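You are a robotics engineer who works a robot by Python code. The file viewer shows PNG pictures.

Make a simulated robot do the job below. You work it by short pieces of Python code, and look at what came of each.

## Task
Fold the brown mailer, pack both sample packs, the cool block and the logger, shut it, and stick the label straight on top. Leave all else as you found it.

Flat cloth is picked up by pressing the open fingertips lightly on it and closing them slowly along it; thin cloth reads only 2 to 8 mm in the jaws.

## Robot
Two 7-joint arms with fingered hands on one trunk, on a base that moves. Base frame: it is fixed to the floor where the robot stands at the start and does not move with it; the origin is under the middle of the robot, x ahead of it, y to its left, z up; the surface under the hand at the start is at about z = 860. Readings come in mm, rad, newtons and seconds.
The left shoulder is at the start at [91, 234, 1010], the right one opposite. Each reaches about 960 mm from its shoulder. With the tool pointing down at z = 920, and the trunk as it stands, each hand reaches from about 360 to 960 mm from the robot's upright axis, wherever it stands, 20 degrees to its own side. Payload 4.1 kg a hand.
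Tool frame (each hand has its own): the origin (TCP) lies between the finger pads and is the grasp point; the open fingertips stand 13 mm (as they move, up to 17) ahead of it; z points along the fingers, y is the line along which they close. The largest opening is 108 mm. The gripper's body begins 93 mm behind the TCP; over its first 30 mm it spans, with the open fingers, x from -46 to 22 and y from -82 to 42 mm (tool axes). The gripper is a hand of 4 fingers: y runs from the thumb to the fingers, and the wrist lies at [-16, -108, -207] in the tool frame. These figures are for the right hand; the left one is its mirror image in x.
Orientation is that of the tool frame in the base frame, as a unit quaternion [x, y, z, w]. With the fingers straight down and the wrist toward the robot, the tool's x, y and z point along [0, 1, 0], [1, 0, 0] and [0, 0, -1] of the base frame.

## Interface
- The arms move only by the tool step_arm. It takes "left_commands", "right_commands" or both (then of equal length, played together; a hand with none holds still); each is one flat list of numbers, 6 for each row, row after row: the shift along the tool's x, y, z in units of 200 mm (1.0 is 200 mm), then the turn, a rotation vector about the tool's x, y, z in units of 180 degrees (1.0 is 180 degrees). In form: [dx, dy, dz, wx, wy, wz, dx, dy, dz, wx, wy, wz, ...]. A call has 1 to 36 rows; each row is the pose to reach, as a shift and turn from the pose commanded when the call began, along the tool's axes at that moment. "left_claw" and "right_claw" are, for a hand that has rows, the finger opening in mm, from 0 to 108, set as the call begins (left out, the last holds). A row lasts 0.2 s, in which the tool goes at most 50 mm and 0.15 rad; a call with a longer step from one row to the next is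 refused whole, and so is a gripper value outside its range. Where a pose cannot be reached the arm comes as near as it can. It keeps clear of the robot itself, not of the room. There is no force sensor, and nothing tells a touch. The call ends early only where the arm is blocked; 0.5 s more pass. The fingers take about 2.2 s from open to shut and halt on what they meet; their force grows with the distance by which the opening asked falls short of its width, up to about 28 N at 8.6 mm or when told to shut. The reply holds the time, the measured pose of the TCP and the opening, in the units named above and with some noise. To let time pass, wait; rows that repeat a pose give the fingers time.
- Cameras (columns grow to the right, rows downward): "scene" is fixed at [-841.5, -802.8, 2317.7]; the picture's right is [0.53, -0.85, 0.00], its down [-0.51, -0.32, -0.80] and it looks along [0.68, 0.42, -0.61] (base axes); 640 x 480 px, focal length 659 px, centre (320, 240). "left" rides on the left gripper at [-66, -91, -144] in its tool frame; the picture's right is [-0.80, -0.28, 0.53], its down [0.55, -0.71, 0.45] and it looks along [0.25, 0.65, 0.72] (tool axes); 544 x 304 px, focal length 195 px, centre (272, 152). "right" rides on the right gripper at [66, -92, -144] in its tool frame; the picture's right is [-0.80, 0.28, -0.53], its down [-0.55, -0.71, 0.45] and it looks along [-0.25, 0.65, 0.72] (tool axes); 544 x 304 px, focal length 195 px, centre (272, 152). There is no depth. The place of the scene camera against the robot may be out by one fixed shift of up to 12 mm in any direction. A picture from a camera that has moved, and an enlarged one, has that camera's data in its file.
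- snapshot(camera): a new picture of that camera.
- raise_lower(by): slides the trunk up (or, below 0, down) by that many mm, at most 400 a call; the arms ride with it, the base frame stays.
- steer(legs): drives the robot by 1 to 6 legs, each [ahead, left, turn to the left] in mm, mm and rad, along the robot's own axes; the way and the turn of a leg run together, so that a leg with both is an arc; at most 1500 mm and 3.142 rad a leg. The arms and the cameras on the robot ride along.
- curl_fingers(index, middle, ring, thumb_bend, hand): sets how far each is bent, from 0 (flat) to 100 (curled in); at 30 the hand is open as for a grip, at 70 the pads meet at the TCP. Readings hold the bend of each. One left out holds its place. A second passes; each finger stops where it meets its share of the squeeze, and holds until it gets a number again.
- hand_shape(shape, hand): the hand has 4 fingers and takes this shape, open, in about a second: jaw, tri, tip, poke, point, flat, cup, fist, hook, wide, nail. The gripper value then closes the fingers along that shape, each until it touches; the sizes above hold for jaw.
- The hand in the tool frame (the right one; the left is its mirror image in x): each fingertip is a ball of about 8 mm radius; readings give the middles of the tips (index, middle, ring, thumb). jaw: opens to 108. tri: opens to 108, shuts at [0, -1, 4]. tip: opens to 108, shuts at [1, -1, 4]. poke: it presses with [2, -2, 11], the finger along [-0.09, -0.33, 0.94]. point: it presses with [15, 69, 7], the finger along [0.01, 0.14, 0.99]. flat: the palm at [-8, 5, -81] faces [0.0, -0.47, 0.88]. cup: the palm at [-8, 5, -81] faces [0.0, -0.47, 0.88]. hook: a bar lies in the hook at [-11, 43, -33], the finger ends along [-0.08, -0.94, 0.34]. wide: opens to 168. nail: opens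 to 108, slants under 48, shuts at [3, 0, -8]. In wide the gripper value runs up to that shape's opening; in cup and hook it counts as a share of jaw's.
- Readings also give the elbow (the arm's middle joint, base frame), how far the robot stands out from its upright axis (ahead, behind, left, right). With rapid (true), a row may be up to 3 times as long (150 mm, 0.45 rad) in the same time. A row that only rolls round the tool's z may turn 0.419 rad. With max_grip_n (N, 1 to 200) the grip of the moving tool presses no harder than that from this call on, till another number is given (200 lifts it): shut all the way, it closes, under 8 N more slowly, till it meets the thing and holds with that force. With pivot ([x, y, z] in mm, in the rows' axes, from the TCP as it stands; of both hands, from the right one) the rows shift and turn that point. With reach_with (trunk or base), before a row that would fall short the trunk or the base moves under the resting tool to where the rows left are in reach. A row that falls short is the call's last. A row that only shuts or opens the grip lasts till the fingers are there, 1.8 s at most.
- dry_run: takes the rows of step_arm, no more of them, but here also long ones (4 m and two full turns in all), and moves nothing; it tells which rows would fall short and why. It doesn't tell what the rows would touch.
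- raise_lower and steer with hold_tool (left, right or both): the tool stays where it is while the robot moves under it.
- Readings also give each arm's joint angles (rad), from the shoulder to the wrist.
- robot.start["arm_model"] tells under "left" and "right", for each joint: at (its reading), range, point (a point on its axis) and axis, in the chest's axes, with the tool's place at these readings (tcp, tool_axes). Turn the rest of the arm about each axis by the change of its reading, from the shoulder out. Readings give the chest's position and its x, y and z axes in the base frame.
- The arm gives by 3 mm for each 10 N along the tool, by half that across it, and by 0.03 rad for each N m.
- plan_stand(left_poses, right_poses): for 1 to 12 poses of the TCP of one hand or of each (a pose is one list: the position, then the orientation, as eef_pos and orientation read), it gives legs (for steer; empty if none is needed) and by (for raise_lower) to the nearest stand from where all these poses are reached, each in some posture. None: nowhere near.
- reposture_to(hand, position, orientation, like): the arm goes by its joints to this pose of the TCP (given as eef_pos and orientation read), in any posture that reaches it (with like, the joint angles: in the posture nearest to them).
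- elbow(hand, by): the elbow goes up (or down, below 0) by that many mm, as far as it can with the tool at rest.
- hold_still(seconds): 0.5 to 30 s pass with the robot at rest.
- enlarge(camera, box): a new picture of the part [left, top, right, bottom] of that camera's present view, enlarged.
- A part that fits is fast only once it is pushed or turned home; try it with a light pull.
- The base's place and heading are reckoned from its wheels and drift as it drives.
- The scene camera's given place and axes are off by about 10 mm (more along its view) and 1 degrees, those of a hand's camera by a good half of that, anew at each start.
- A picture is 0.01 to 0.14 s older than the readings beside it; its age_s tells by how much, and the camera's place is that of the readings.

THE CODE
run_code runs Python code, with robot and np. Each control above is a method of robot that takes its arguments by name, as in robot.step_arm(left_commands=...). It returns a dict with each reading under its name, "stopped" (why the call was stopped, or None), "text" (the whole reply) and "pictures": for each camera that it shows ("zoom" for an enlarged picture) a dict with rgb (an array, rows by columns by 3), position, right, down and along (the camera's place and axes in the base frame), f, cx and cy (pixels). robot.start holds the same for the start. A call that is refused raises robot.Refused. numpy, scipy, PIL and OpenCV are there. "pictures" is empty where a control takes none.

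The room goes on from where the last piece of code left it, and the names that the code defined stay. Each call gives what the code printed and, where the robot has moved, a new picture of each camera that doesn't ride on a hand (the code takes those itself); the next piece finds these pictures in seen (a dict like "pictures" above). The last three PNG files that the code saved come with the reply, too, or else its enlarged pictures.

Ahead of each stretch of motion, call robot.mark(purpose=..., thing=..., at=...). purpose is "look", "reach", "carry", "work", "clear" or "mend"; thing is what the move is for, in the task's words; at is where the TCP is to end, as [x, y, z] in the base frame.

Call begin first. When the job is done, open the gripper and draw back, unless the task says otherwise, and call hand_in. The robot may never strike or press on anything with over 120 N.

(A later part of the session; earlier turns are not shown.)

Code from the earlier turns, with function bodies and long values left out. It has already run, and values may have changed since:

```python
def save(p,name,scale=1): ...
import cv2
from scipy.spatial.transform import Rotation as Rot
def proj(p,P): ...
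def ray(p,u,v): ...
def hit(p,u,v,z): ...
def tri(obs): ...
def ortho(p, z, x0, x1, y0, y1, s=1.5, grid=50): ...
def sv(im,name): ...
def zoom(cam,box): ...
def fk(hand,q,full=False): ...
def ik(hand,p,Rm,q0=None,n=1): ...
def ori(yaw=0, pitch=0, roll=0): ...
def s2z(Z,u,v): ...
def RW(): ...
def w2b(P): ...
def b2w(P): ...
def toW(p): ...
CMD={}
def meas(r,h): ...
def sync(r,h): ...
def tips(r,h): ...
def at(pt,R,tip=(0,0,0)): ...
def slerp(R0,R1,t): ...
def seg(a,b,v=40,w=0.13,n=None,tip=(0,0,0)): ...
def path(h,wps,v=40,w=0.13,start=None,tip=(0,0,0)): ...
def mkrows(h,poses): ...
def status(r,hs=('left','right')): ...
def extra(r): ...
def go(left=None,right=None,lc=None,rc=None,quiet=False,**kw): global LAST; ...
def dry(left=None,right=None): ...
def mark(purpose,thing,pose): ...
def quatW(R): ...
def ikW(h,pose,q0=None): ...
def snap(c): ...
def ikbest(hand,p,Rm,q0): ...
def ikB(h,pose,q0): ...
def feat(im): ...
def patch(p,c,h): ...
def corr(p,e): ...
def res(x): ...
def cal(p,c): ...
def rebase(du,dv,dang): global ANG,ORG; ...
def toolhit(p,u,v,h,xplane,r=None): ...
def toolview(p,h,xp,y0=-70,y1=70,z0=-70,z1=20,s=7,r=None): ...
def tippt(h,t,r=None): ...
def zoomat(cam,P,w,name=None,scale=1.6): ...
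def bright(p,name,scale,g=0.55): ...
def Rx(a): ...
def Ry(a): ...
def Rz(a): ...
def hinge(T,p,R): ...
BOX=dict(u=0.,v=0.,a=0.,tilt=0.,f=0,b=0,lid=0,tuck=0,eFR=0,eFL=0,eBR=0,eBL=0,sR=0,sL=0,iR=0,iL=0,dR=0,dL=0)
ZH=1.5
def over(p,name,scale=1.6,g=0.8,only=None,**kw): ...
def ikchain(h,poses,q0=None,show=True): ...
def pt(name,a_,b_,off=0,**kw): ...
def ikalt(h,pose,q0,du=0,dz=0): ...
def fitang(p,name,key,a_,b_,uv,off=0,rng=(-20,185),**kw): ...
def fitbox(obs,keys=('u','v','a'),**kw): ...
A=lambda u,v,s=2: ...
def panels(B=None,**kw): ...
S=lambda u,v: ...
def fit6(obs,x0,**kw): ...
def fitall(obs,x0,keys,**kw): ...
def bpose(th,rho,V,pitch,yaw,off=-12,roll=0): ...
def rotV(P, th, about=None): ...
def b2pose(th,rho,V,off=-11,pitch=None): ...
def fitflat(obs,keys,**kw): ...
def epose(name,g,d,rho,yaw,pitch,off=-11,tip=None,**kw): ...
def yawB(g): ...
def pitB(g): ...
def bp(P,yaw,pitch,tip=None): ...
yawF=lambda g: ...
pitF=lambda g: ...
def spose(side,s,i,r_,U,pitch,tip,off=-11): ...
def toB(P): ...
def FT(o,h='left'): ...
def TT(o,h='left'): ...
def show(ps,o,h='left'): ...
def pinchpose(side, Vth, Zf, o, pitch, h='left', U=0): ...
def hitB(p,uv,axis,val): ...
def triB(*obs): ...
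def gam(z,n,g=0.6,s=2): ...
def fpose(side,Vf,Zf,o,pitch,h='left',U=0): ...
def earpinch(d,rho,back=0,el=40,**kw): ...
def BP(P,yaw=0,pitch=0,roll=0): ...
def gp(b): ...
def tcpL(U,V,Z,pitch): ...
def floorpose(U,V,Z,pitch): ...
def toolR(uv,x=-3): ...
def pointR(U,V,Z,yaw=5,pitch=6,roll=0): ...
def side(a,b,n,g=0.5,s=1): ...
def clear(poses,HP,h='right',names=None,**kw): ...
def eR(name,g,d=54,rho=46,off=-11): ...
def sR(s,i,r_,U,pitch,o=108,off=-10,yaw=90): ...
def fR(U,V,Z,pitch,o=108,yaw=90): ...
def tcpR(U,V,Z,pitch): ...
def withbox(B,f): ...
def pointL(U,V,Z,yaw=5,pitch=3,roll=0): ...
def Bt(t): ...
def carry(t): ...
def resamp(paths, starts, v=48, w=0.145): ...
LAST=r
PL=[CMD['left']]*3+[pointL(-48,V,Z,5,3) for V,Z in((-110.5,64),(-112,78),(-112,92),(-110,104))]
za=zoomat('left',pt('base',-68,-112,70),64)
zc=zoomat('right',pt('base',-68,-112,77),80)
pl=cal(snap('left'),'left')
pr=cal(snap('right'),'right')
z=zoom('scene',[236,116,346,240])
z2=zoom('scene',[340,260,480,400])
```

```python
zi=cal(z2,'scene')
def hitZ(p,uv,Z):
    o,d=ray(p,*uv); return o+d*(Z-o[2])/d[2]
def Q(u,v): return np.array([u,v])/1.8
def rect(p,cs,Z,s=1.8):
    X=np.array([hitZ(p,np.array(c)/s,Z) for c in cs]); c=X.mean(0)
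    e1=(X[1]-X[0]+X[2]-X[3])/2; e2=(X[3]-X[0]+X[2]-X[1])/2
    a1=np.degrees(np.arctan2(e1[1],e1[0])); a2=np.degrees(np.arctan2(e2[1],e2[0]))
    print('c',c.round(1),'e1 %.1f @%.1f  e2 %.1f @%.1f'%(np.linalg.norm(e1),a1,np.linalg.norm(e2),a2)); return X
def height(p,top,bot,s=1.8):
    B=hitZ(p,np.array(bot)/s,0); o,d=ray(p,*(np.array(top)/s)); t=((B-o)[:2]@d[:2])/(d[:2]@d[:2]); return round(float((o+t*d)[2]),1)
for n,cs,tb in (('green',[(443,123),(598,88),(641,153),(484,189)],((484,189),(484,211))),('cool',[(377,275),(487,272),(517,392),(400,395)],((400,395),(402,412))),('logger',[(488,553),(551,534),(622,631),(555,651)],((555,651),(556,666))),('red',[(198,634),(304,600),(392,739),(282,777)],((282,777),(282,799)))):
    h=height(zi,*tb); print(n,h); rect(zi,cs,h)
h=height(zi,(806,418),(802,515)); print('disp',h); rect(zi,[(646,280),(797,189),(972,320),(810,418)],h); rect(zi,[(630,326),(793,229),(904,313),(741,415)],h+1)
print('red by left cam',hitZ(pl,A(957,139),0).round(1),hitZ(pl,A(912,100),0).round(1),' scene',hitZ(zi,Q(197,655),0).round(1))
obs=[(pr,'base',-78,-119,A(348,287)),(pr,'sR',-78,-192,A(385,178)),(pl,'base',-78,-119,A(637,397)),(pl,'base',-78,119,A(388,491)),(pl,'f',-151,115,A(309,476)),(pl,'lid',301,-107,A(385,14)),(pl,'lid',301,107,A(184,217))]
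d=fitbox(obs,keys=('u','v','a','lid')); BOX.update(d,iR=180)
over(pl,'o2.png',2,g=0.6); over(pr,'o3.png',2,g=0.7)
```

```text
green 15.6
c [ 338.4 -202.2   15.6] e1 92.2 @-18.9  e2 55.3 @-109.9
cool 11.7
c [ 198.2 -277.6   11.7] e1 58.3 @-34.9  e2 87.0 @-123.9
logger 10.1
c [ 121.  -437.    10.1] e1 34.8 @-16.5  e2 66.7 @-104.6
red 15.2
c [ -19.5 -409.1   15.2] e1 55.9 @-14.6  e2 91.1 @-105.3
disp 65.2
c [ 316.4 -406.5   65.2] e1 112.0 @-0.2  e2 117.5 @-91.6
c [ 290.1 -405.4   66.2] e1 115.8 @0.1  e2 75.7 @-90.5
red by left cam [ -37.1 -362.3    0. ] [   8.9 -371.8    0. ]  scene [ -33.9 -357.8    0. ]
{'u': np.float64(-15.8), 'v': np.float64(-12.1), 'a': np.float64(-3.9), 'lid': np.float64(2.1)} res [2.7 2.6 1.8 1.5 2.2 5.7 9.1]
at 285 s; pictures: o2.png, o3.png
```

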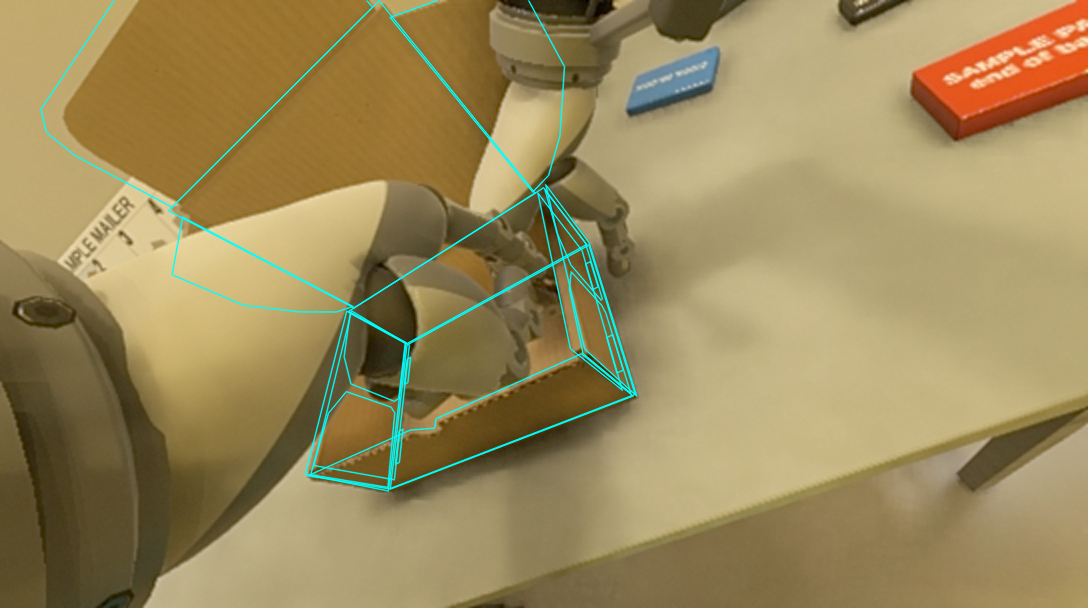

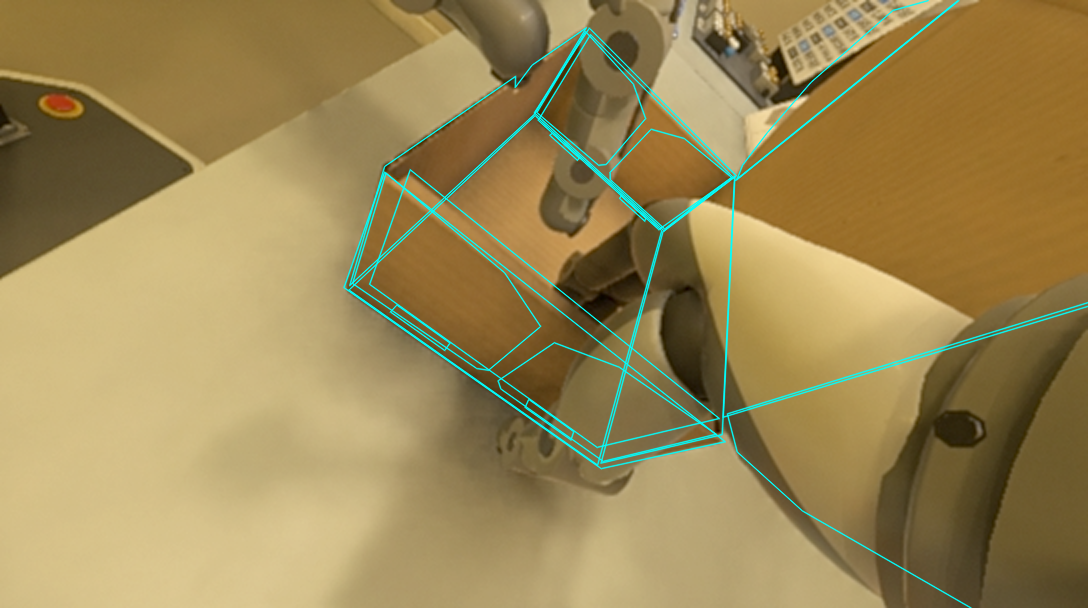

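```python
IT={'red':dict(c=np.array([-19.5,-409.1]),yaw=-15,w=55.5,h=15.3),'green':dict(c=np.array([338.4,-202.2]),yaw=70.6,w=55.3,h=15.5),'cool':dict(c=np.array([198.2,-277.6]),yaw=-34.4,w=58,h=12),'logger':dict(c=np.array([121.,-437.]),yaw=-15.5,w=35,h=10)}
GP=np.array([-5,0.,4.])   # point between the pads (ball level) that goes to the item's middle
def WP(U,V,Z,yaw=0,pitch=0,roll=0): return (np.array([U,V,Z],float),ori(yaw,pitch,roll))
def itempose(n,Z): return at(np.r_[IT[n]['c'],Z],ori(IT[n]['yaw']),GP)
print(toB(CMD['right'][0]))
wR=[WP(-13,-126.5,58,90),WP(-23,-126.5,98,89),WP(-30,-165,117,77),WP(-30,-260,112,45),WP(-24,-350,92,10),itempose('red',58)]
PR=path('right',wR,v=46,w=0.145)
wL=[WP(-135,-85,125,3,3),WP(-150,20,170,-8,2),WP(-152,140,205,-20,0),WP(-150,235,215,-30,0)]
PL=path('left',wL,v=42,w=0.14)
print(len(PR),len(PL))
ikchain('left',PL[2::3]+PL[-1:]); ikchain('right',PR[1::3]+[itempose('red',9.5)])
d=dry(left=PL,right=PR)
```

```text
[  16.61895018 -114.17483757   23.5       ]
17 10
   [-145.  -15.  155.] e0 margin 0.25 j4 [ 1.32  0.6  -1.48  2.26  0.63 -1.67  1.88]
   [-151.  100.  193.] e0 margin 0.06 j4 [ 0.93  0.83 -0.99  2.46  0.66 -1.68  1.31]
   [-151.  203.  212.] e0 margin 0.03 j4 [ 0.58  0.87 -0.43  2.48  0.88 -1.67  0.74]
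   [-150.  235.  215.] e0 margin 0.06 j4 [ 0.5   0.87 -0.28  2.46  0.97 -1.67  0.58]
   [ -23. -126.   98.] e0 margin 0.53 j3 [ 1.53  0.87 -2.03  1.32 -0.33  0.72  1.54]
   [ -30. -189.  116.] e0 margin 0.45 j3 [ 1.59  1.05 -2.12  1.52 -0.33  0.48  1.76]
   [ -30. -260.  112.] e0 margin 0.35 j3 [ 1.62  1.19 -2.22  1.62 -0.43  0.23  2.11]
   [ -26. -314.  100.] e0 margin 0.18 j3 [ 1.71  1.2  -2.39  1.62 -0.73  0.07  2.7 ]
   [ -23. -364.   84.] e0 margin 0.34 j3 [ 1.56  1.29 -2.22  1.86  0.46 -0.43  1.69]
   [ -18. -404.   62.] e0 margin 0.38 j3 [ 1.49  1.27 -2.19  1.83  0.5  -0.62  1.9 ]
   [ -18. -404.   14.] e0 margin 0.42 j3 [ 1.37  1.22 -2.14  1.74  0.39 -0.6   1.98]
dry: every row is in reach
left fingertips at the last pose, as now bent (base frame): [[438.0, 340.0, 1075.0], [408.0, 415.0, 1137.0], [419.0, 427.0, 1143.0], [419.0, 368.0, 1104.0]]
right fingertips at the last pose, as now bent (base frame): [[337.0, -253.0, 919.0], [327.0, -269.0, 919.0], [318.0, -284.0, 922.0], [291.0, -234.0, 920.0]]
at 285 s; pictures: scene
```

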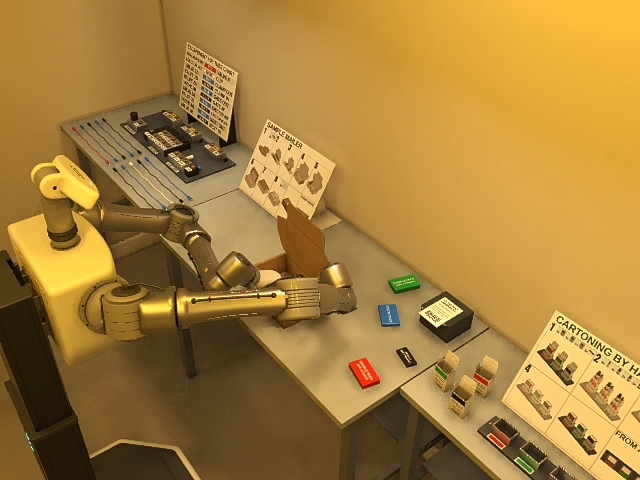

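```python
wL=[WP(-125,-80,122,3,3),WP(-128,30,135,-12,3),WP(-128,150,140,-30,4),WP(-128,265,140,-45,5)]
PL=path('left',wL,v=44,w=0.14); PL=[CMD['left']]*0+PL
ikchain('left',PL[2::3]+PL[-1:])
d=dry(left=PL,right=PR)
if 'every row' in d['text']:
    mark('reach','red sample pack',PR[-1])
    r=go(left=PL,right=PR[:3],quiet=True) if False else None
    r=go(left=PL,right=PR,rc=46)
    pr=cal(snap('right'),'right'); gam(pr,'r.png',0.8)
    pl=cal(snap('left'),'left'); over(pl,'l.png',2,g=0.6)
    S0=snap('scene'); zs=zoomat('scene',pt('base',0,0,60),150); over(zs,'o1.png',1.6)
```

```text
[-127.   -7.  131.] e0 margin 0.31 j4 [ 1.13  0.58 -1.37  2.2   0.49 -1.66  1.67]
   [-128.  110.  138.] e0 margin 0.18 j4 [ 0.53  0.54 -0.65  2.33  0.42 -1.67  0.71]
   [-128.  227.  140.] e0 margin 0.19 j4 [ 0.32  0.52 -0.14  2.32  0.8  -1.66  0.08]
   [-128.  265.  140.] e0 margin 0.23 j4 [ 0.3   0.56 -0.01  2.28  0.96 -1.66 -0.08]
dry: every row is in reach
left fingertips at the last pose, as now bent (base frame): [[451.0, 354.0, 1006.0], [440.0, 439.0, 1061.0], [453.0, 448.0, 1067.0], [439.0, 389.0, 1032.0]]
right fingertips at the last pose, as now bent (base frame): [[337.0, -253.0, 919.0], [327.0, -269.0, 919.0], [318.0, -284.0, 922.0], [291.0, -234.0, 920.0]]
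>> left joints allow a turn about the tool's z of: [0.175, -2.269]
>> right joints allow a turn about the tool's z of: [2.618, -2.443]
t 289.8 stopped None
left pos [-128.5  265.8  139.6] err [-0.5  0.8 -0.4] rot [-0.5  0.   0.3] open 0.1 q [ 0.9   1.48 -1.26  2.31  0.93 -0.55  0.57]
   tips tool [[-15.4, 67.9, -0.7], [11.0, -7.6, -61.7], [26.7, -9.5, -67.6], [-10.6, 34.1, -29.5]] 
   tips W [[-91.3, 207.4, 146.7], [-129.9, 283.3, 200.3], [-120.6, 296.2, 205.8], [-113.6, 236.5, 172.2]]
right pos [ -18.8 -403.9   63.3] err [-0.6  0.4  1.3] rot [-0.2  0.3  0.2] open 46.3 q [ 1.67  1.19 -2.47  1.8   0.38 -0.51  2.15]
   tips tool [[8.4, 29.9, 3.9], [-10.1, 29.5, 4.3], [-26.7, 31.0, 0.2], [-3.6, -30.5, 2.7]] 
   tips W [[12.2, -403.4, 59.2], [7.1, -421.2, 58.9], [4.3, -437.6, 63.1], [-49.3, -399.6, 60.8]]
at 290 s; pictures: scene, r.png, l.png, o1.png
```

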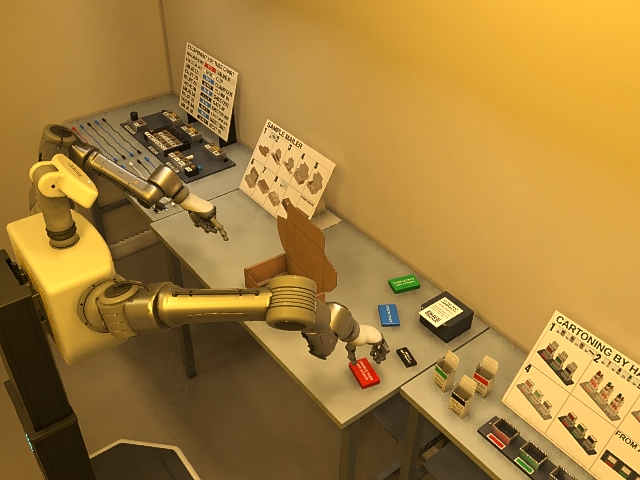

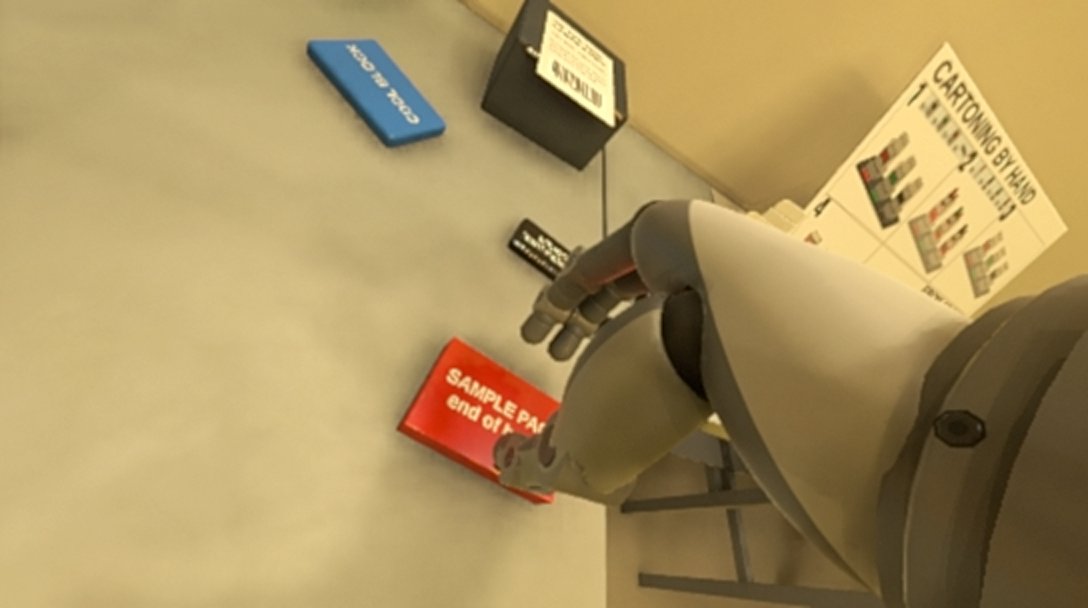

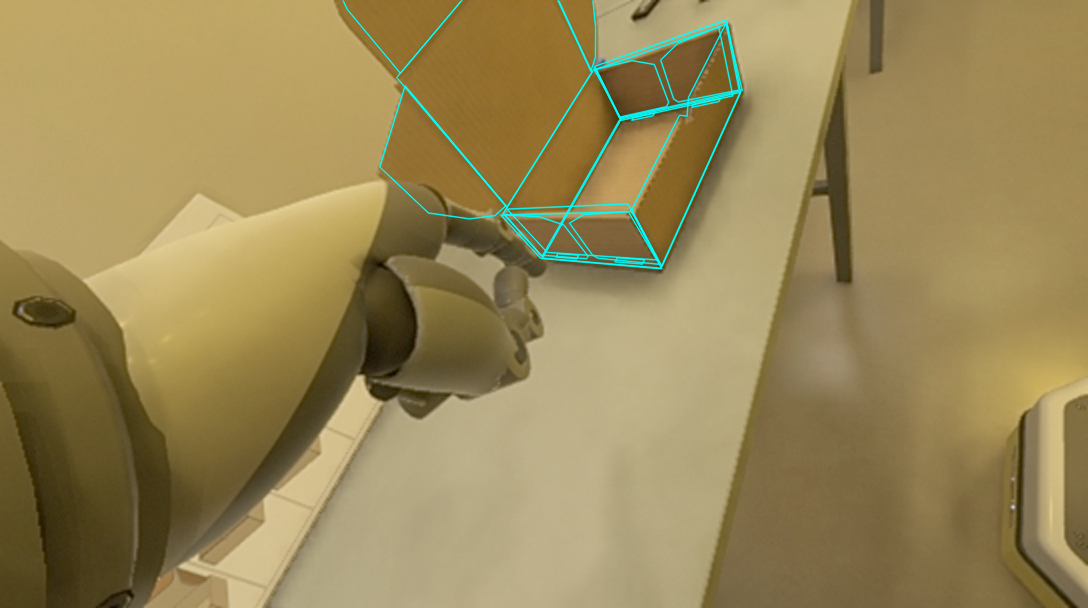

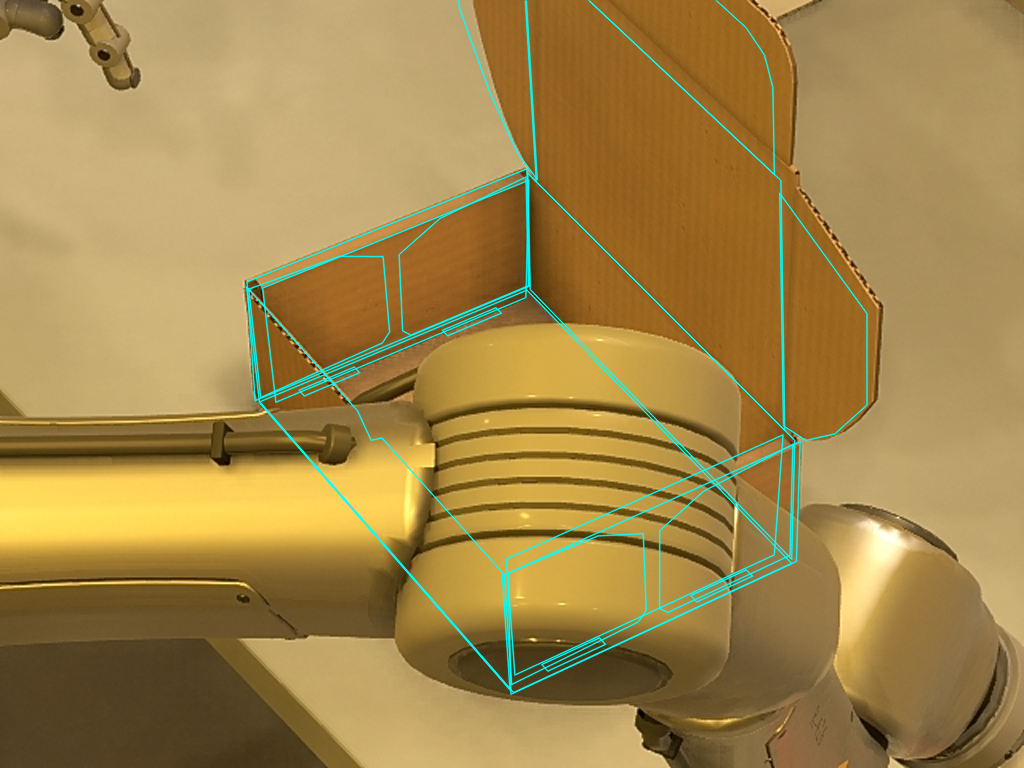

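```python
za=zoomat('left',pt('base',0,-110,20),95); gam(za,'za.png',0.5)
def drawitem(im,p,n,s=2,L=None,z0=0):
    it=IT[n]; L=L or {'red':91,'green':91.5,'cool':87.5,'logger':67}[n]; R=Rz(it['yaw'])
    for z in (z0,z0+it['h']):
        X=np.array([np.r_[it['c'],z]+R@np.array([a*it['w']/2,b*L/2,0]) for a,b in((1,1),(1,-1),(-1,-1),(-1,1))])
        if ((X-p['position'])@p['along']).min()>15: cv2.polylines(im,[(proj(p,X)*s*8).astype(np.int32)],True,(0,255,255),1,cv2.LINE_AA,3)
def items(p,name,s=2,g=0.8,ns=None):
    im=cv2.resize(np.clip(255*(p['rgb']/255.)**g,0,255).astype(np.uint8),None,fx=s,fy=s,interpolation=cv2.INTER_CUBIC)
    for n in (ns or IT): drawitem(im,p,n,s,z0=IT[n].get('z',0))
    sv(im,name)
items(pr,'r.png')
zl=zoomat('right',[280,-405,60],110); gam(zl,'zl.png',0.8)
for uv in (A(399,429),A(549,503)): print(hitZ(pr,uv,0).round(1))
print(hitZ(pr,A(455,339),15.3).round(1))
```

```text
[ -36.7 -363.5    0. ]
[ -58.6 -458.5    0. ]
[  14.9 -377.    15.3]
at 290 s; pictures: za.png, r.png, zl.png
```

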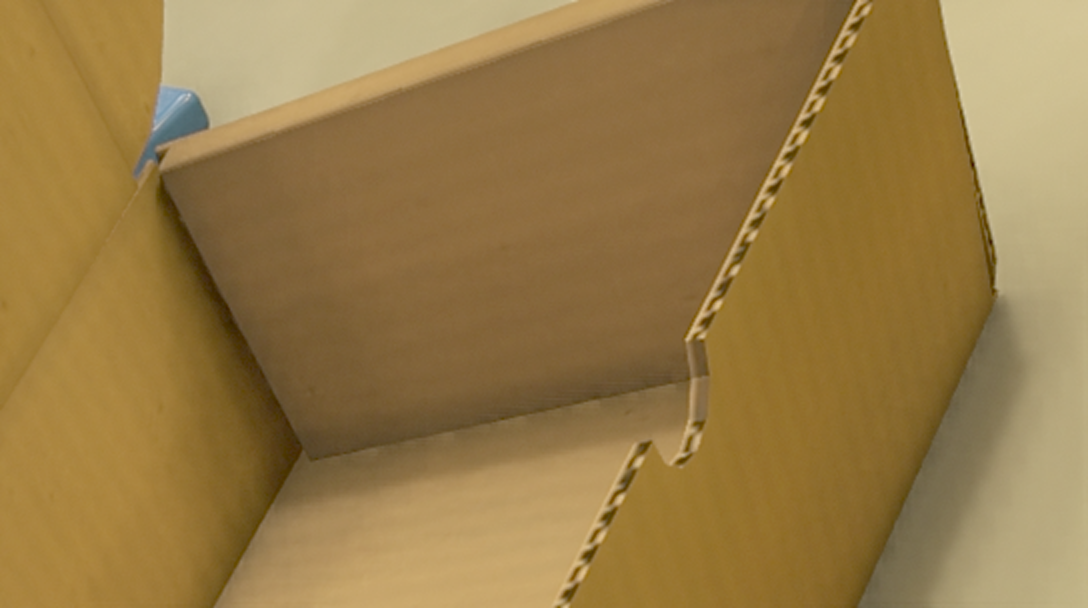

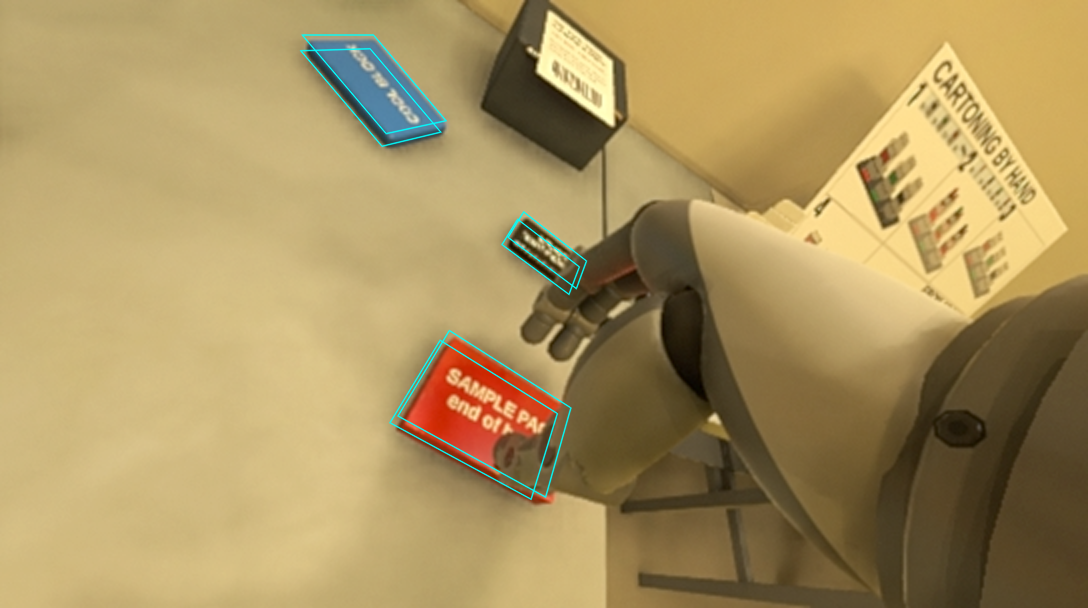

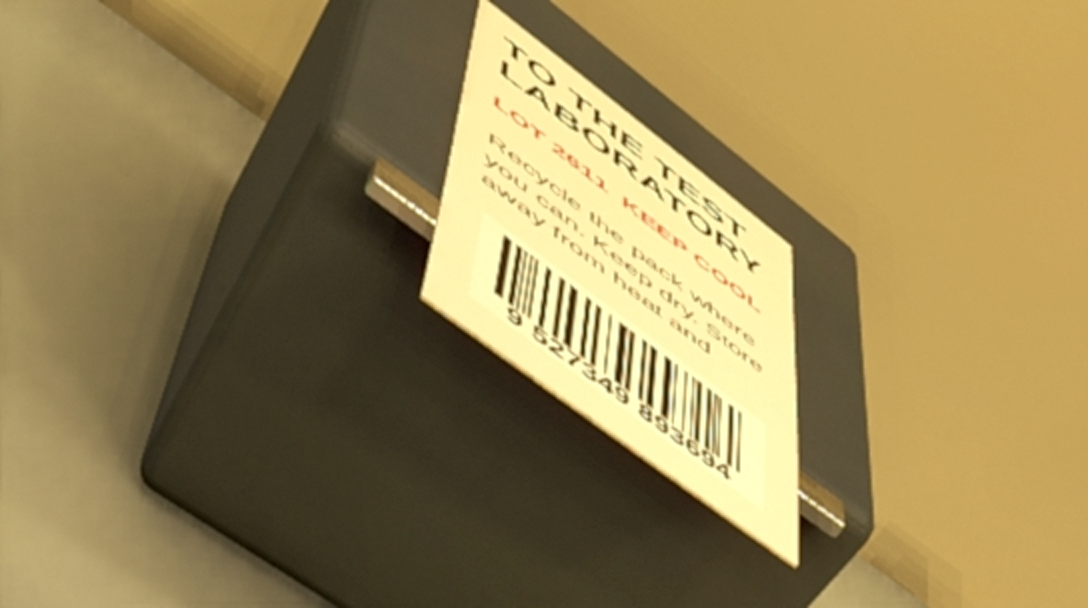

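```python
IT['red']['c']+= [-1.8,-5.3]; IT['logger']['c']+=[-2,-5]; IT['cool']['c']+=[-1,-3]; IT['green']['c']+=[-1,-2]
G=itempose('red',8.0)
PR=[itempose('red',Z) for Z in (50,38,25,14,8.0)]
mark('reach','red sample pack',G)
r=go(right=PR,rc=74,quiet=True)
r=go(right=[G],rc=0,max_grip_n=12)
pr=cal(snap('right'),'right'); items(pr,'r.png')
```

```text
>> right joints allow a turn about the tool's z of: [2.618, -2.269]
>> right joints allow a turn about the tool's z of: [2.618, -2.269]
t 292.6 stopped None
right pos [ -19.9 -410.7   13.1] err [ 0.1 -1.2  1.1] rot [-0.1  0.4  0.1] open 52.8 q [ 1.4   1.21 -2.21  1.73  0.36 -0.56  2.04]
   tips tool [[8.7, 32.9, 4.2], [-10.3, 34.7, 3.7], [-26.7, 32.8, 0.4], [-2.8, -35.0, 3.6]] 
   tips W [[14.1, -410.8, 8.7], [11.0, -429.6, 9.2], [5.0, -445.0, 12.6], [-54.4, -404.5, 9.7]]
at 293 s; pictures: scene, r.png
```

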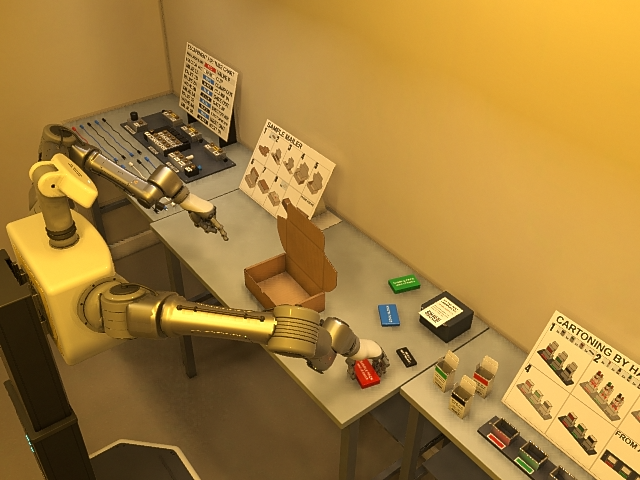

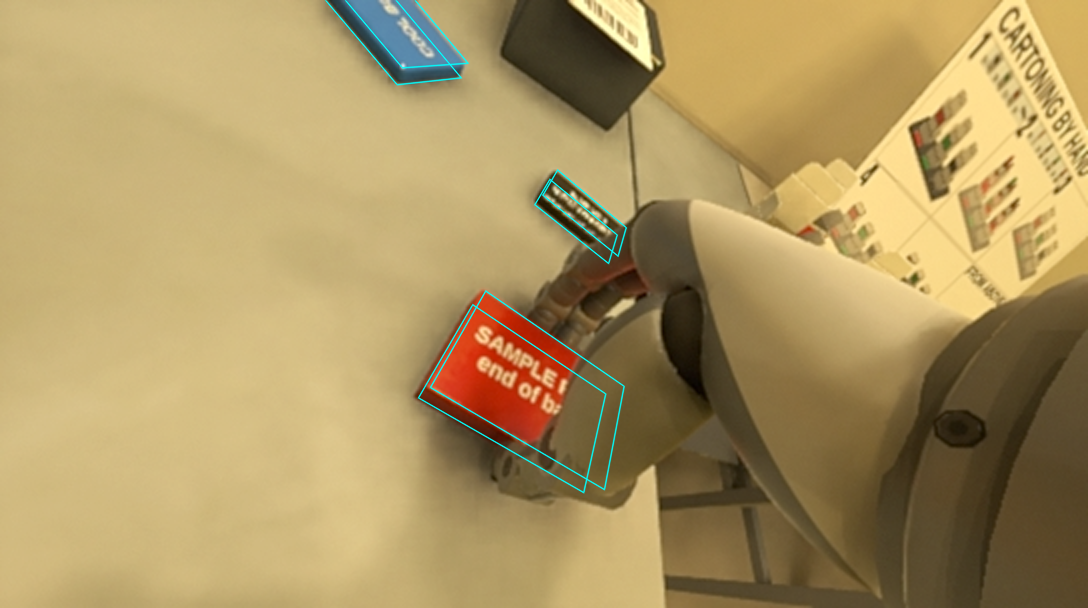

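```python
def boxg(U,V,Z,yaw=0,pitch=0): return at(pt('base',U,V,Z-ZH),ori(BOX['a']+yaw,pitch),GP)
g0=toB(CMD['right'][0]+CMD['right'][1]@GP); print(g0)
wp=[boxg(g0[0],g0[1],22,-11)+(14,),boxg(16,-385,55,-10),boxg(2,-330,96,-8),boxg(-13,-220,113,-4),boxg(-14,-90,113,0),boxg(-7,-18,104,0),boxg(-1,0,72,0),boxg(0,0,28,0)+(25,),boxg(0,0,16,0)+(12,),boxg(0,0,10.5,0)+(8,)]
PR=path('right',wp,v=46); print(len(PR))
d=dry(right=PR)
if 'every row' in d['text']:
    mark('carry','red sample pack',PR[-1])
    r=go(right=PR)
    pr=cal(snap('right'),'right'); over(pr,'r.png',2,g=0.7)
    pl=cal(snap('left'),'left'); over(pl,'l.png',2,g=0.6)
```

```text
[  21.61722056 -401.75665485    8.        ]
17
dry: every row is in reach
right fingertips at the last pose, as now bent (base frame): [[483.0, 122.0, 871.0], [476.0, 104.0, 871.0], [469.0, 89.0, 874.0], [416.0, 138.0, 872.0]]
>> right joints allow a turn about the tool's z of: [2.094, -2.443]
t 296.5 stopped None
right pos [-15.   -6.7  15.7] err [0.5 0.4 1.2] rot [-0.1  0.2  0.3] open 50.4 q [ 1.5   0.52 -2.    1.73  0.64 -1.03  2.09]
   tips tool [[8.7, 32.9, 4.2], [-10.0, 32.8, 4.2], [-26.4, 32.8, 0.0], [-3.2, -34.2, 2.9]] 
   tips W [[18.4, -0.1, 11.4], [17.1, -18.8, 11.4], [16.1, -35.1, 15.6], [-49.3, -7.8, 12.9]]
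at 296 s; pictures: scene, r.png, l.png
```

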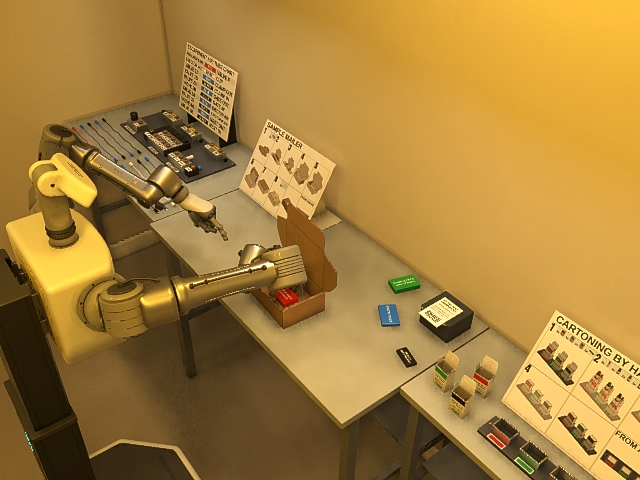

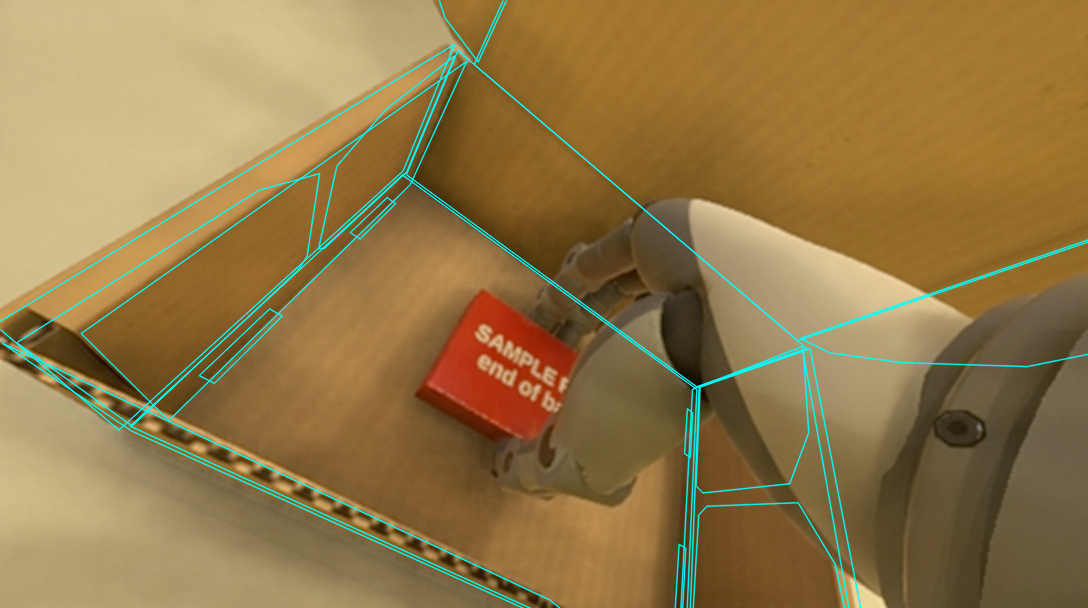

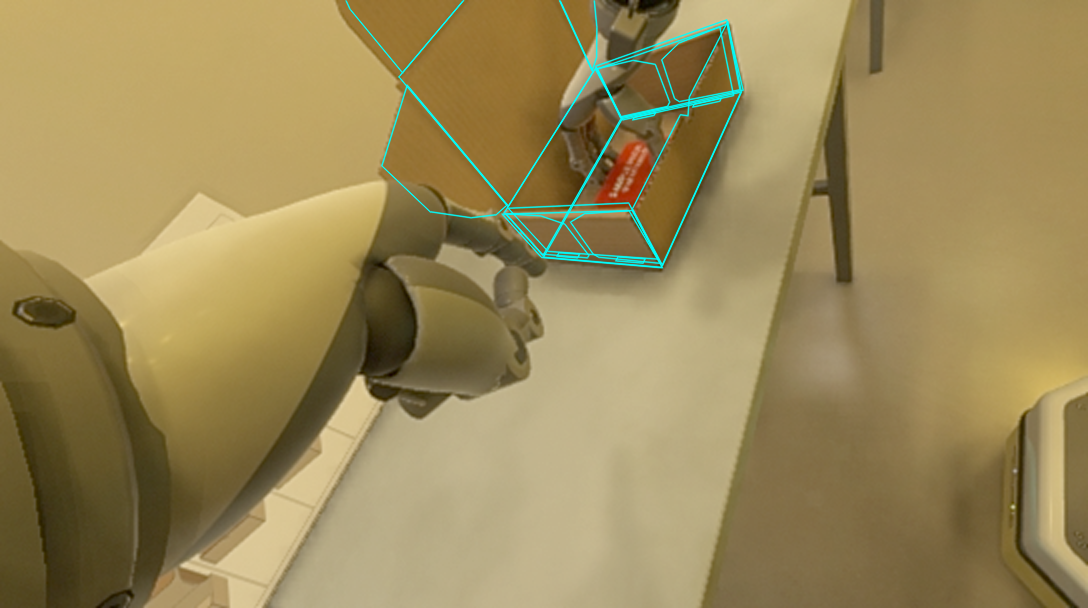

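```python
def eef(p): return [float(x) for x in np.r_[w2b(p[0]),Rot.from_matrix(RW()@p[1]).as_quat()]]
ps=robot.plan_stand(right_poses=[eef(itempose('green',8)),eef(itempose('green',70))]); print(ps['text'])
hv=itempose('green',75); hv=(hv[0]+[-205,-14,0],hv[1])
wp=[boxg(0,0,10.5),boxg(0,0,10.5),boxg(0,0,40),boxg(-4,-3,80),boxg(-14,-40,104,3),boxg(-16,-140,108,16),WP(-25,-255,108,32),WP(35,-292,100,48),WP(100,-275,88,63),hv]
PR=[wp[0]]*2+path('right',wp[2:],v=46,w=0.145); print(len(PR))
HP_jaw=np.array([[9,40,4,9],[-10,40,4,9],[-28,40,0,9],[9,50,-25,10],[-28,50,-25,10],[10,54,-50,11],[-30,54,-50,11],[12,45,-78,13],[-32,42,-78,13],[-4,-40,3,9],[-5,-52,-25,11],[-5,-55,-55,14],[0,-45,-85,20],[5,20,-100,20],[-28,20,-100,20],[-10,-10,-125,30],[-14,-50,-150,36],[-16,-108,-207,55],[66,-92,-144,22],[30,-75,-160,14]],float)
print(clear(PR[2:],HP_jaw,lid=-1))
ikchain('right',PR[4::3]+PR[-1:])
d=dry(right=PR)
```

```text
legs: [[375.0, 0.0, 0.0]]
by: 0.0
17
{'f': (14.8, 0, 10), 'b': (15.3, 0, 4), 'lid': (10.5, 0, 6), 'eFR': (22.8, 4, 9), 'dR': (13.9, 6, 6), 'sR': (19.4, 4, 9), 'iR': (18.8, 4, 1)}
   [-32. -46. 108.] e0 margin 0.55 j4 [ 1.64  0.72 -1.99  1.97  0.7  -1.03  2.01]
   [ -42. -146.  112.] e0 margin 0.47 j4 [ 1.61  1.   -2.07  2.04  0.53 -0.75  1.78]
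   [ -25. -255.  108.] e0 margin 0.35 j3 [ 1.63  1.18 -2.22  1.88  0.62 -0.22  1.25]
   [  68. -284.   94.] e0 margin 0.34 j3 [ 1.51  0.94 -2.22  1.1   0.02  0.6   1.59]
   [ 128. -217.   79.] e1 margin 0.26 j4 [ 1.34  0.52 -2.28  0.29  0.15  1.13  1.47]
   [ 128. -217.   79.] e1 margin 0.26 j4 [ 1.34  0.52 -2.28  0.29  0.15  1.14  1.47]
dry: every row is in reach
right fingertips at the last pose, as now bent (base frame): [[527.0, -88.0, 935.0], [542.0, -100.0, 935.0], [555.0, -110.0, 939.0], [494.0, -147.0, 936.0]]
at 296 s; pictures: scene
```

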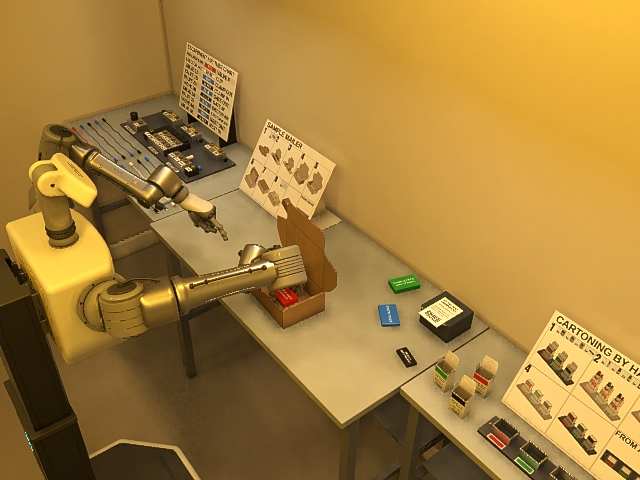

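```python
RIDE=260
for Z in (8,70):
    p=itempose('green',Z); ikchain('right',[(p[0]-[RIDE,0,0],p[1])],q0=[1.5,0.9,-2.2,1.1,0,0.6,1.6])
wp=[boxg(0,0,40),boxg(-4,-3,80),boxg(-14,-40,104,3),boxg(-16,-140,108,16),WP(-25,-250,108,33),WP(15,-285,104,48),WP(45,-288,100,58)]
PR=[boxg(0,0,10.5)]*2+path('right',wp,v=46,w=0.145); print(len(PR),clear(PR[2:],HP_jaw,lid=-1))
d=dry(right=PR)
if 'every row' in d['text']:
    mark('clear','red sample pack',PR[-1])
    r=go(right=PR,rc=67,max_grip_n=200)
    IT['red'].update(c=pt('base',0,0)[:2],yaw=BOX['a'],z=2.5)
    def resync(r):
        global LAST
        LAST=r; extra(r)
        for h in('left','right'): CMD[h]=meas(r,h)
    print(LAST['robot x, y, heading'])
    pre={h:(CMD[h][0]-meas(LAST,h)[0],CMD[h][1]@meas(LAST,h)[1].T) for h in CMD}
    S0=snap('scene'); zs=zoomat('scene',pt('base',0,0,60),150); over(zs,'o1.png',1.6,lid=-1)
```

```text
[  73. -203.   12.] e0 margin 0.40 j3 [ 1.36  0.69 -2.17  0.83  0.04  0.75  1.4 ]
   [  73. -203.   74.] e0 margin 0.38 j3 [ 1.47  0.77 -2.18  0.95 -0.    0.75  1.48]
15 {'f': (14.8, 0, 10), 'b': (15.3, 0, 4), 'lid': (10.5, 0, 6), 'eFR': (22.8, 4, 9), 'dR': (13.6, 6, 6), 'sR': (19.4, 4, 9), 'iR': (18.8, 4, 1)}
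dry: every row is in reach
right fingertips at the last pose, as now bent (base frame): [[432.0, -131.0, 957.0], [444.0, -146.0, 957.0], [454.0, -159.0, 961.0], [387.0, -182.0, 958.0]]
>> right joints allow a turn about the tool's z of: [3.491, -0.873]
t 301.1 stopped None
right pos [  46.2 -287.7  101.9] err [1.2 0.3 1.9] rot [ 0.   0.2 -0.1] open 66.0 q [ 1.71  0.92 -2.56  1.33  0.48  0.56  1.23]
   tips tool [[8.9, 41.4, 4.4], [-10.1, 41.7, 3.9], [-26.7, 42.2, 2.0], [-4.5, -41.5, 2.3]] 
   tips W [[60.7, -247.9, 97.5], [76.9, -257.7, 97.9], [91.3, -266.1, 99.7], [27.9, -325.2, 99.7]]
[-167.8, 373.3, -0.361]
at 301 s; pictures: scene, o1.png
```

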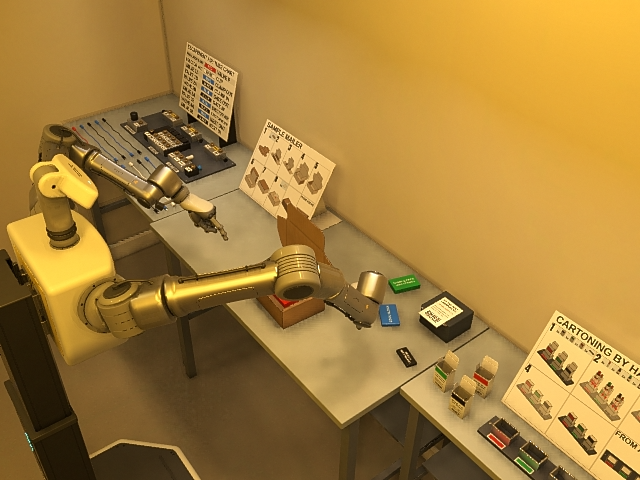

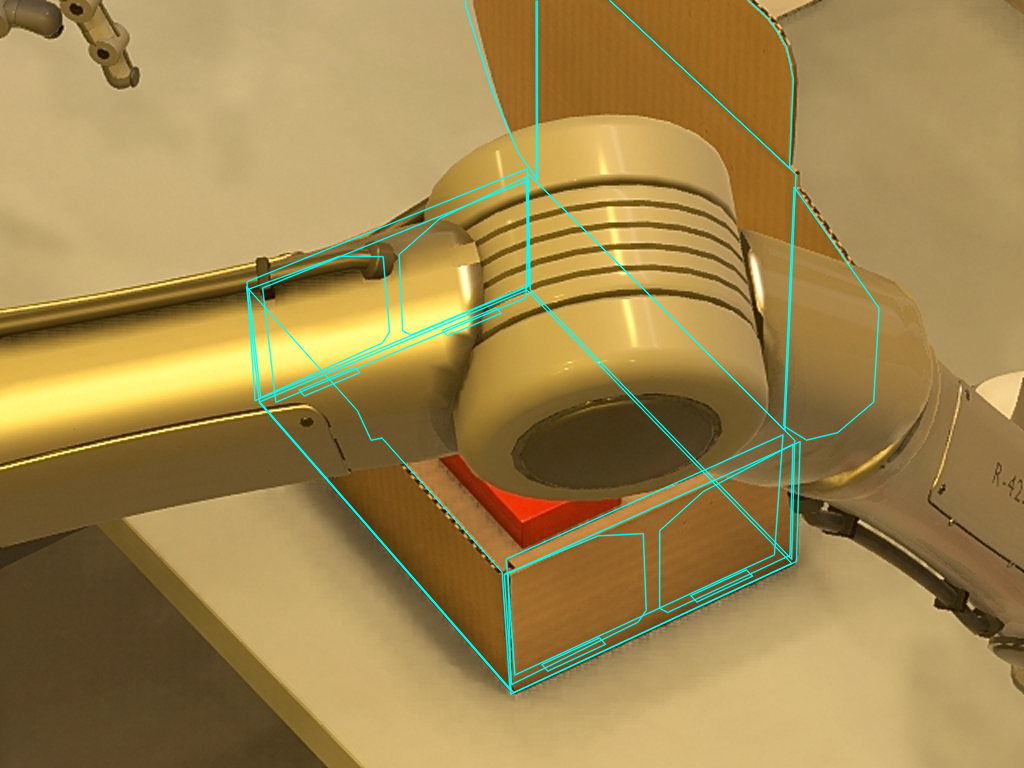

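```python
print('elbows',b2w(LAST['right_elbow']).round(),b2w(LAST['left_elbow']).round())
def drive(legs,**kw):
    global LAST
    x0,y0,h0=LAST['robot x, y, heading']; c0=np.array(LAST['chest position'])
    r=robot.steer(legs=legs,**kw); LAST=r; extra(r)
    x1,y1,h1=r['robot x, y, heading']; Rd=Rot.from_euler('z',h1-h0).as_matrix()
    for h in CMD:
        if kw.get('hold_tool') in (h,'both'): continue
        pb=Rd@(w2b(CMD[h][0])-[x0,y0,0])+[x1,y1,0]; CMD[h]=(b2w(pb),Rd@CMD[h][1])
    print('base',r['robot x, y, heading'],b2w([x1,y1,860]).round(1)); status(r); return r
mark('reach','green sample pack',itempose('green',55))
r=drive([[240,0,0]])
if not r['stopped']:
    PR=path('right',[WP(312,-245,88,66),itempose('green',52)],v=40)
    d=dry(right=PR)
    if 'every row' in d['text']:
        r=go(right=PR,rc=76)
pr=cal(snap('right'),'right'); items(pr,'r.png')
pl=cal(snap('left'),'left'); over(pl,'l.png',2,g=0.6,lid=-1)
```

```text
elbows [-269. -416.  519.] [-437.  607.  430.]
base [64.2, 287.5, -0.354] [-432.6   14.4    0. ]
t 303.8 stopped None
left pos [114.3 261.7 138.7] err [-3.3 -4.5 -1.3] rot [-0.4  0.1 -0.4] open 0.1 q [ 0.91  1.49 -1.26  2.31  0.93 -0.55  0.57]
   tips tool [[-15.4, 67.9, -0.7], [11.0, -7.6, -61.7], [26.7, -9.5, -67.6], [-10.6, 34.1, -29.5]] 
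   tips W [[151.2, 203.1, 145.7], [113.0, 279.1, 199.4], [122.4, 291.9, 205.0], [129.0, 232.3, 171.2]]
right pos [ 287.7 -291.4  101.3] err [-6.8 -5.9  1.3] rot [ 0.1  0.2 -0.7] open 66.0 q [ 1.71  0.92 -2.56  1.33  0.49  0.55  1.23]
   tips tool [[8.9, 41.4, 4.4], [-10.1, 41.7, 3.9], [-26.7, 42.2, 2.0], [-4.5, -41.5, 2.3]] 
   tips W [[302.2, -251.6, 96.9], [318.5, -261.5, 97.4], [332.8, -269.9, 99.2], [269.3, -328.9, 99.0]]
dry: every row is in reach
right fingertips at the last pose, as now bent (base frame): [[722.0, -142.0, 913.0], [737.0, -154.0, 913.0], [750.0, -164.0, 916.0], [680.0, -214.0, 914.0]]
>> right joints allow a turn about the tool's z of: [3.142, -0.349]
t 305.6 stopped None
right pos [ 326.9 -211.7   56. ] err [-5.8 -9.2 -0. ] rot [-0.   0.6 -0.4] open 75.8 q [ 1.52  0.72 -2.33  0.93  0.18  0.77  1.4 ]
   tips tool [[9.5, 45.9, 4.0], [-10.3, 45.4, 4.3], [-27.1, 46.4, 1.6], [-5.1, -45.1, 3.0]] 
   tips W [[333.5, -165.3, 51.9], [352.0, -172.5, 51.4], [368.1, -177.2, 54.0], [316.4, -255.8, 53.1]]
at 306 s; pictures: scene, r.png, l.png
```

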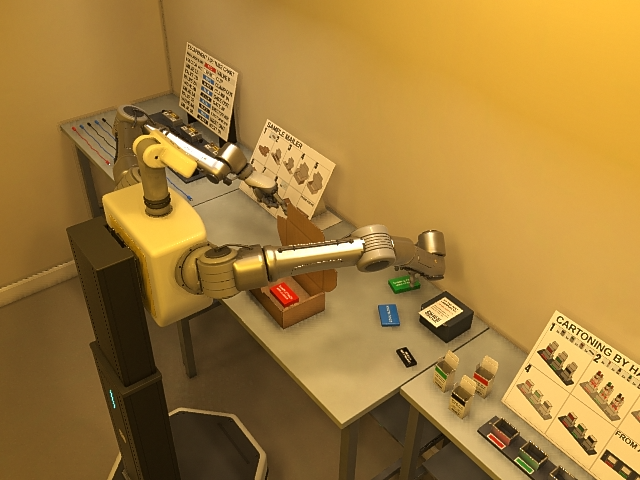

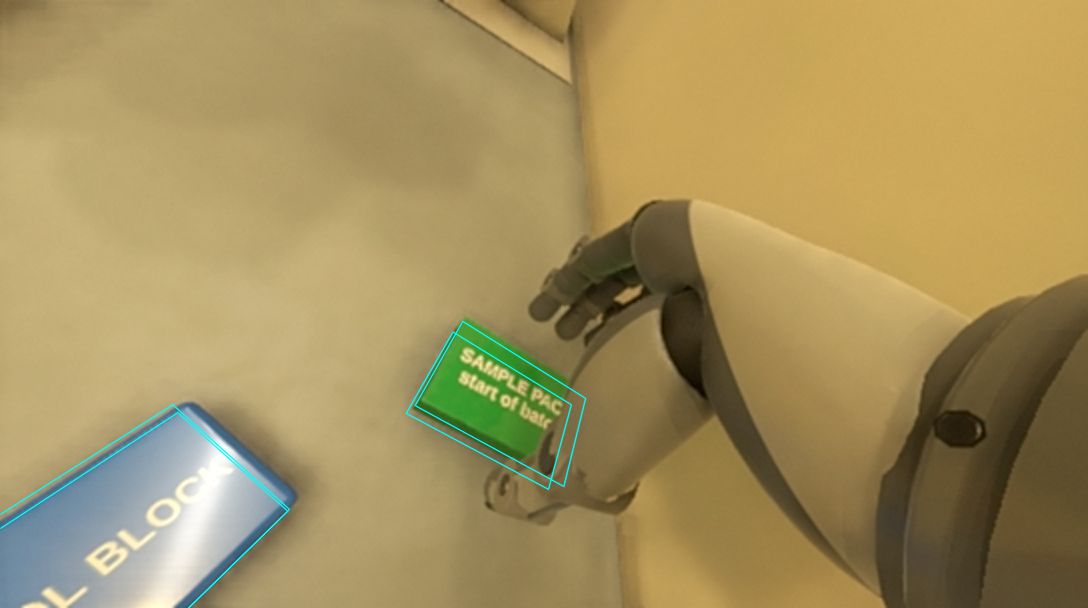

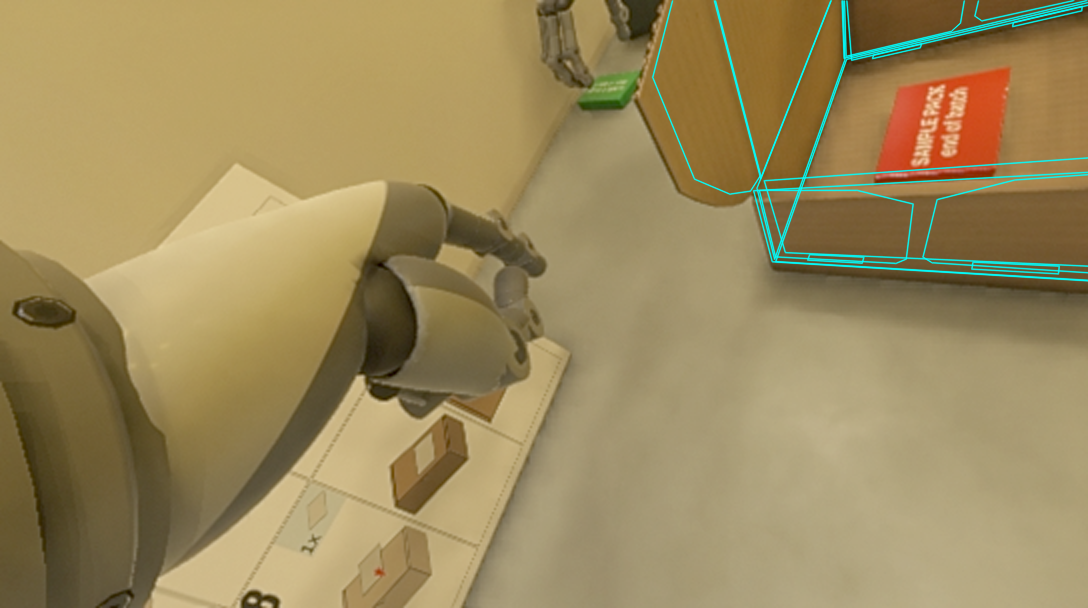

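```python
def resync():
    for h in CMD:
        p,R=meas(LAST,h); CMD[h]=(p-[0,0,1.0 if h=='right' else 0],R)
resync()
zg=zoomat('right',np.r_[IT['green']['c'],10]+[-15,0,0],110); items(zg,'zg.png',ns=['green'])
print(LAST['robot x, y, heading'],LAST['chest position'],LAST['chest axes'])
zk=zoomat('left',[330,300,80],200); gam(zk,'zk.png',0.8)
```

```text
[64.1, 287.5, -0.354] [66.2, 284.8, 1264.1] [[0.9355, -0.3533, -0.0047], [0.3533, 0.9355, -0.0008], [0.0046, -0.0009, 1.0]]
at 306 s; pictures: zg.png, zk.png
```

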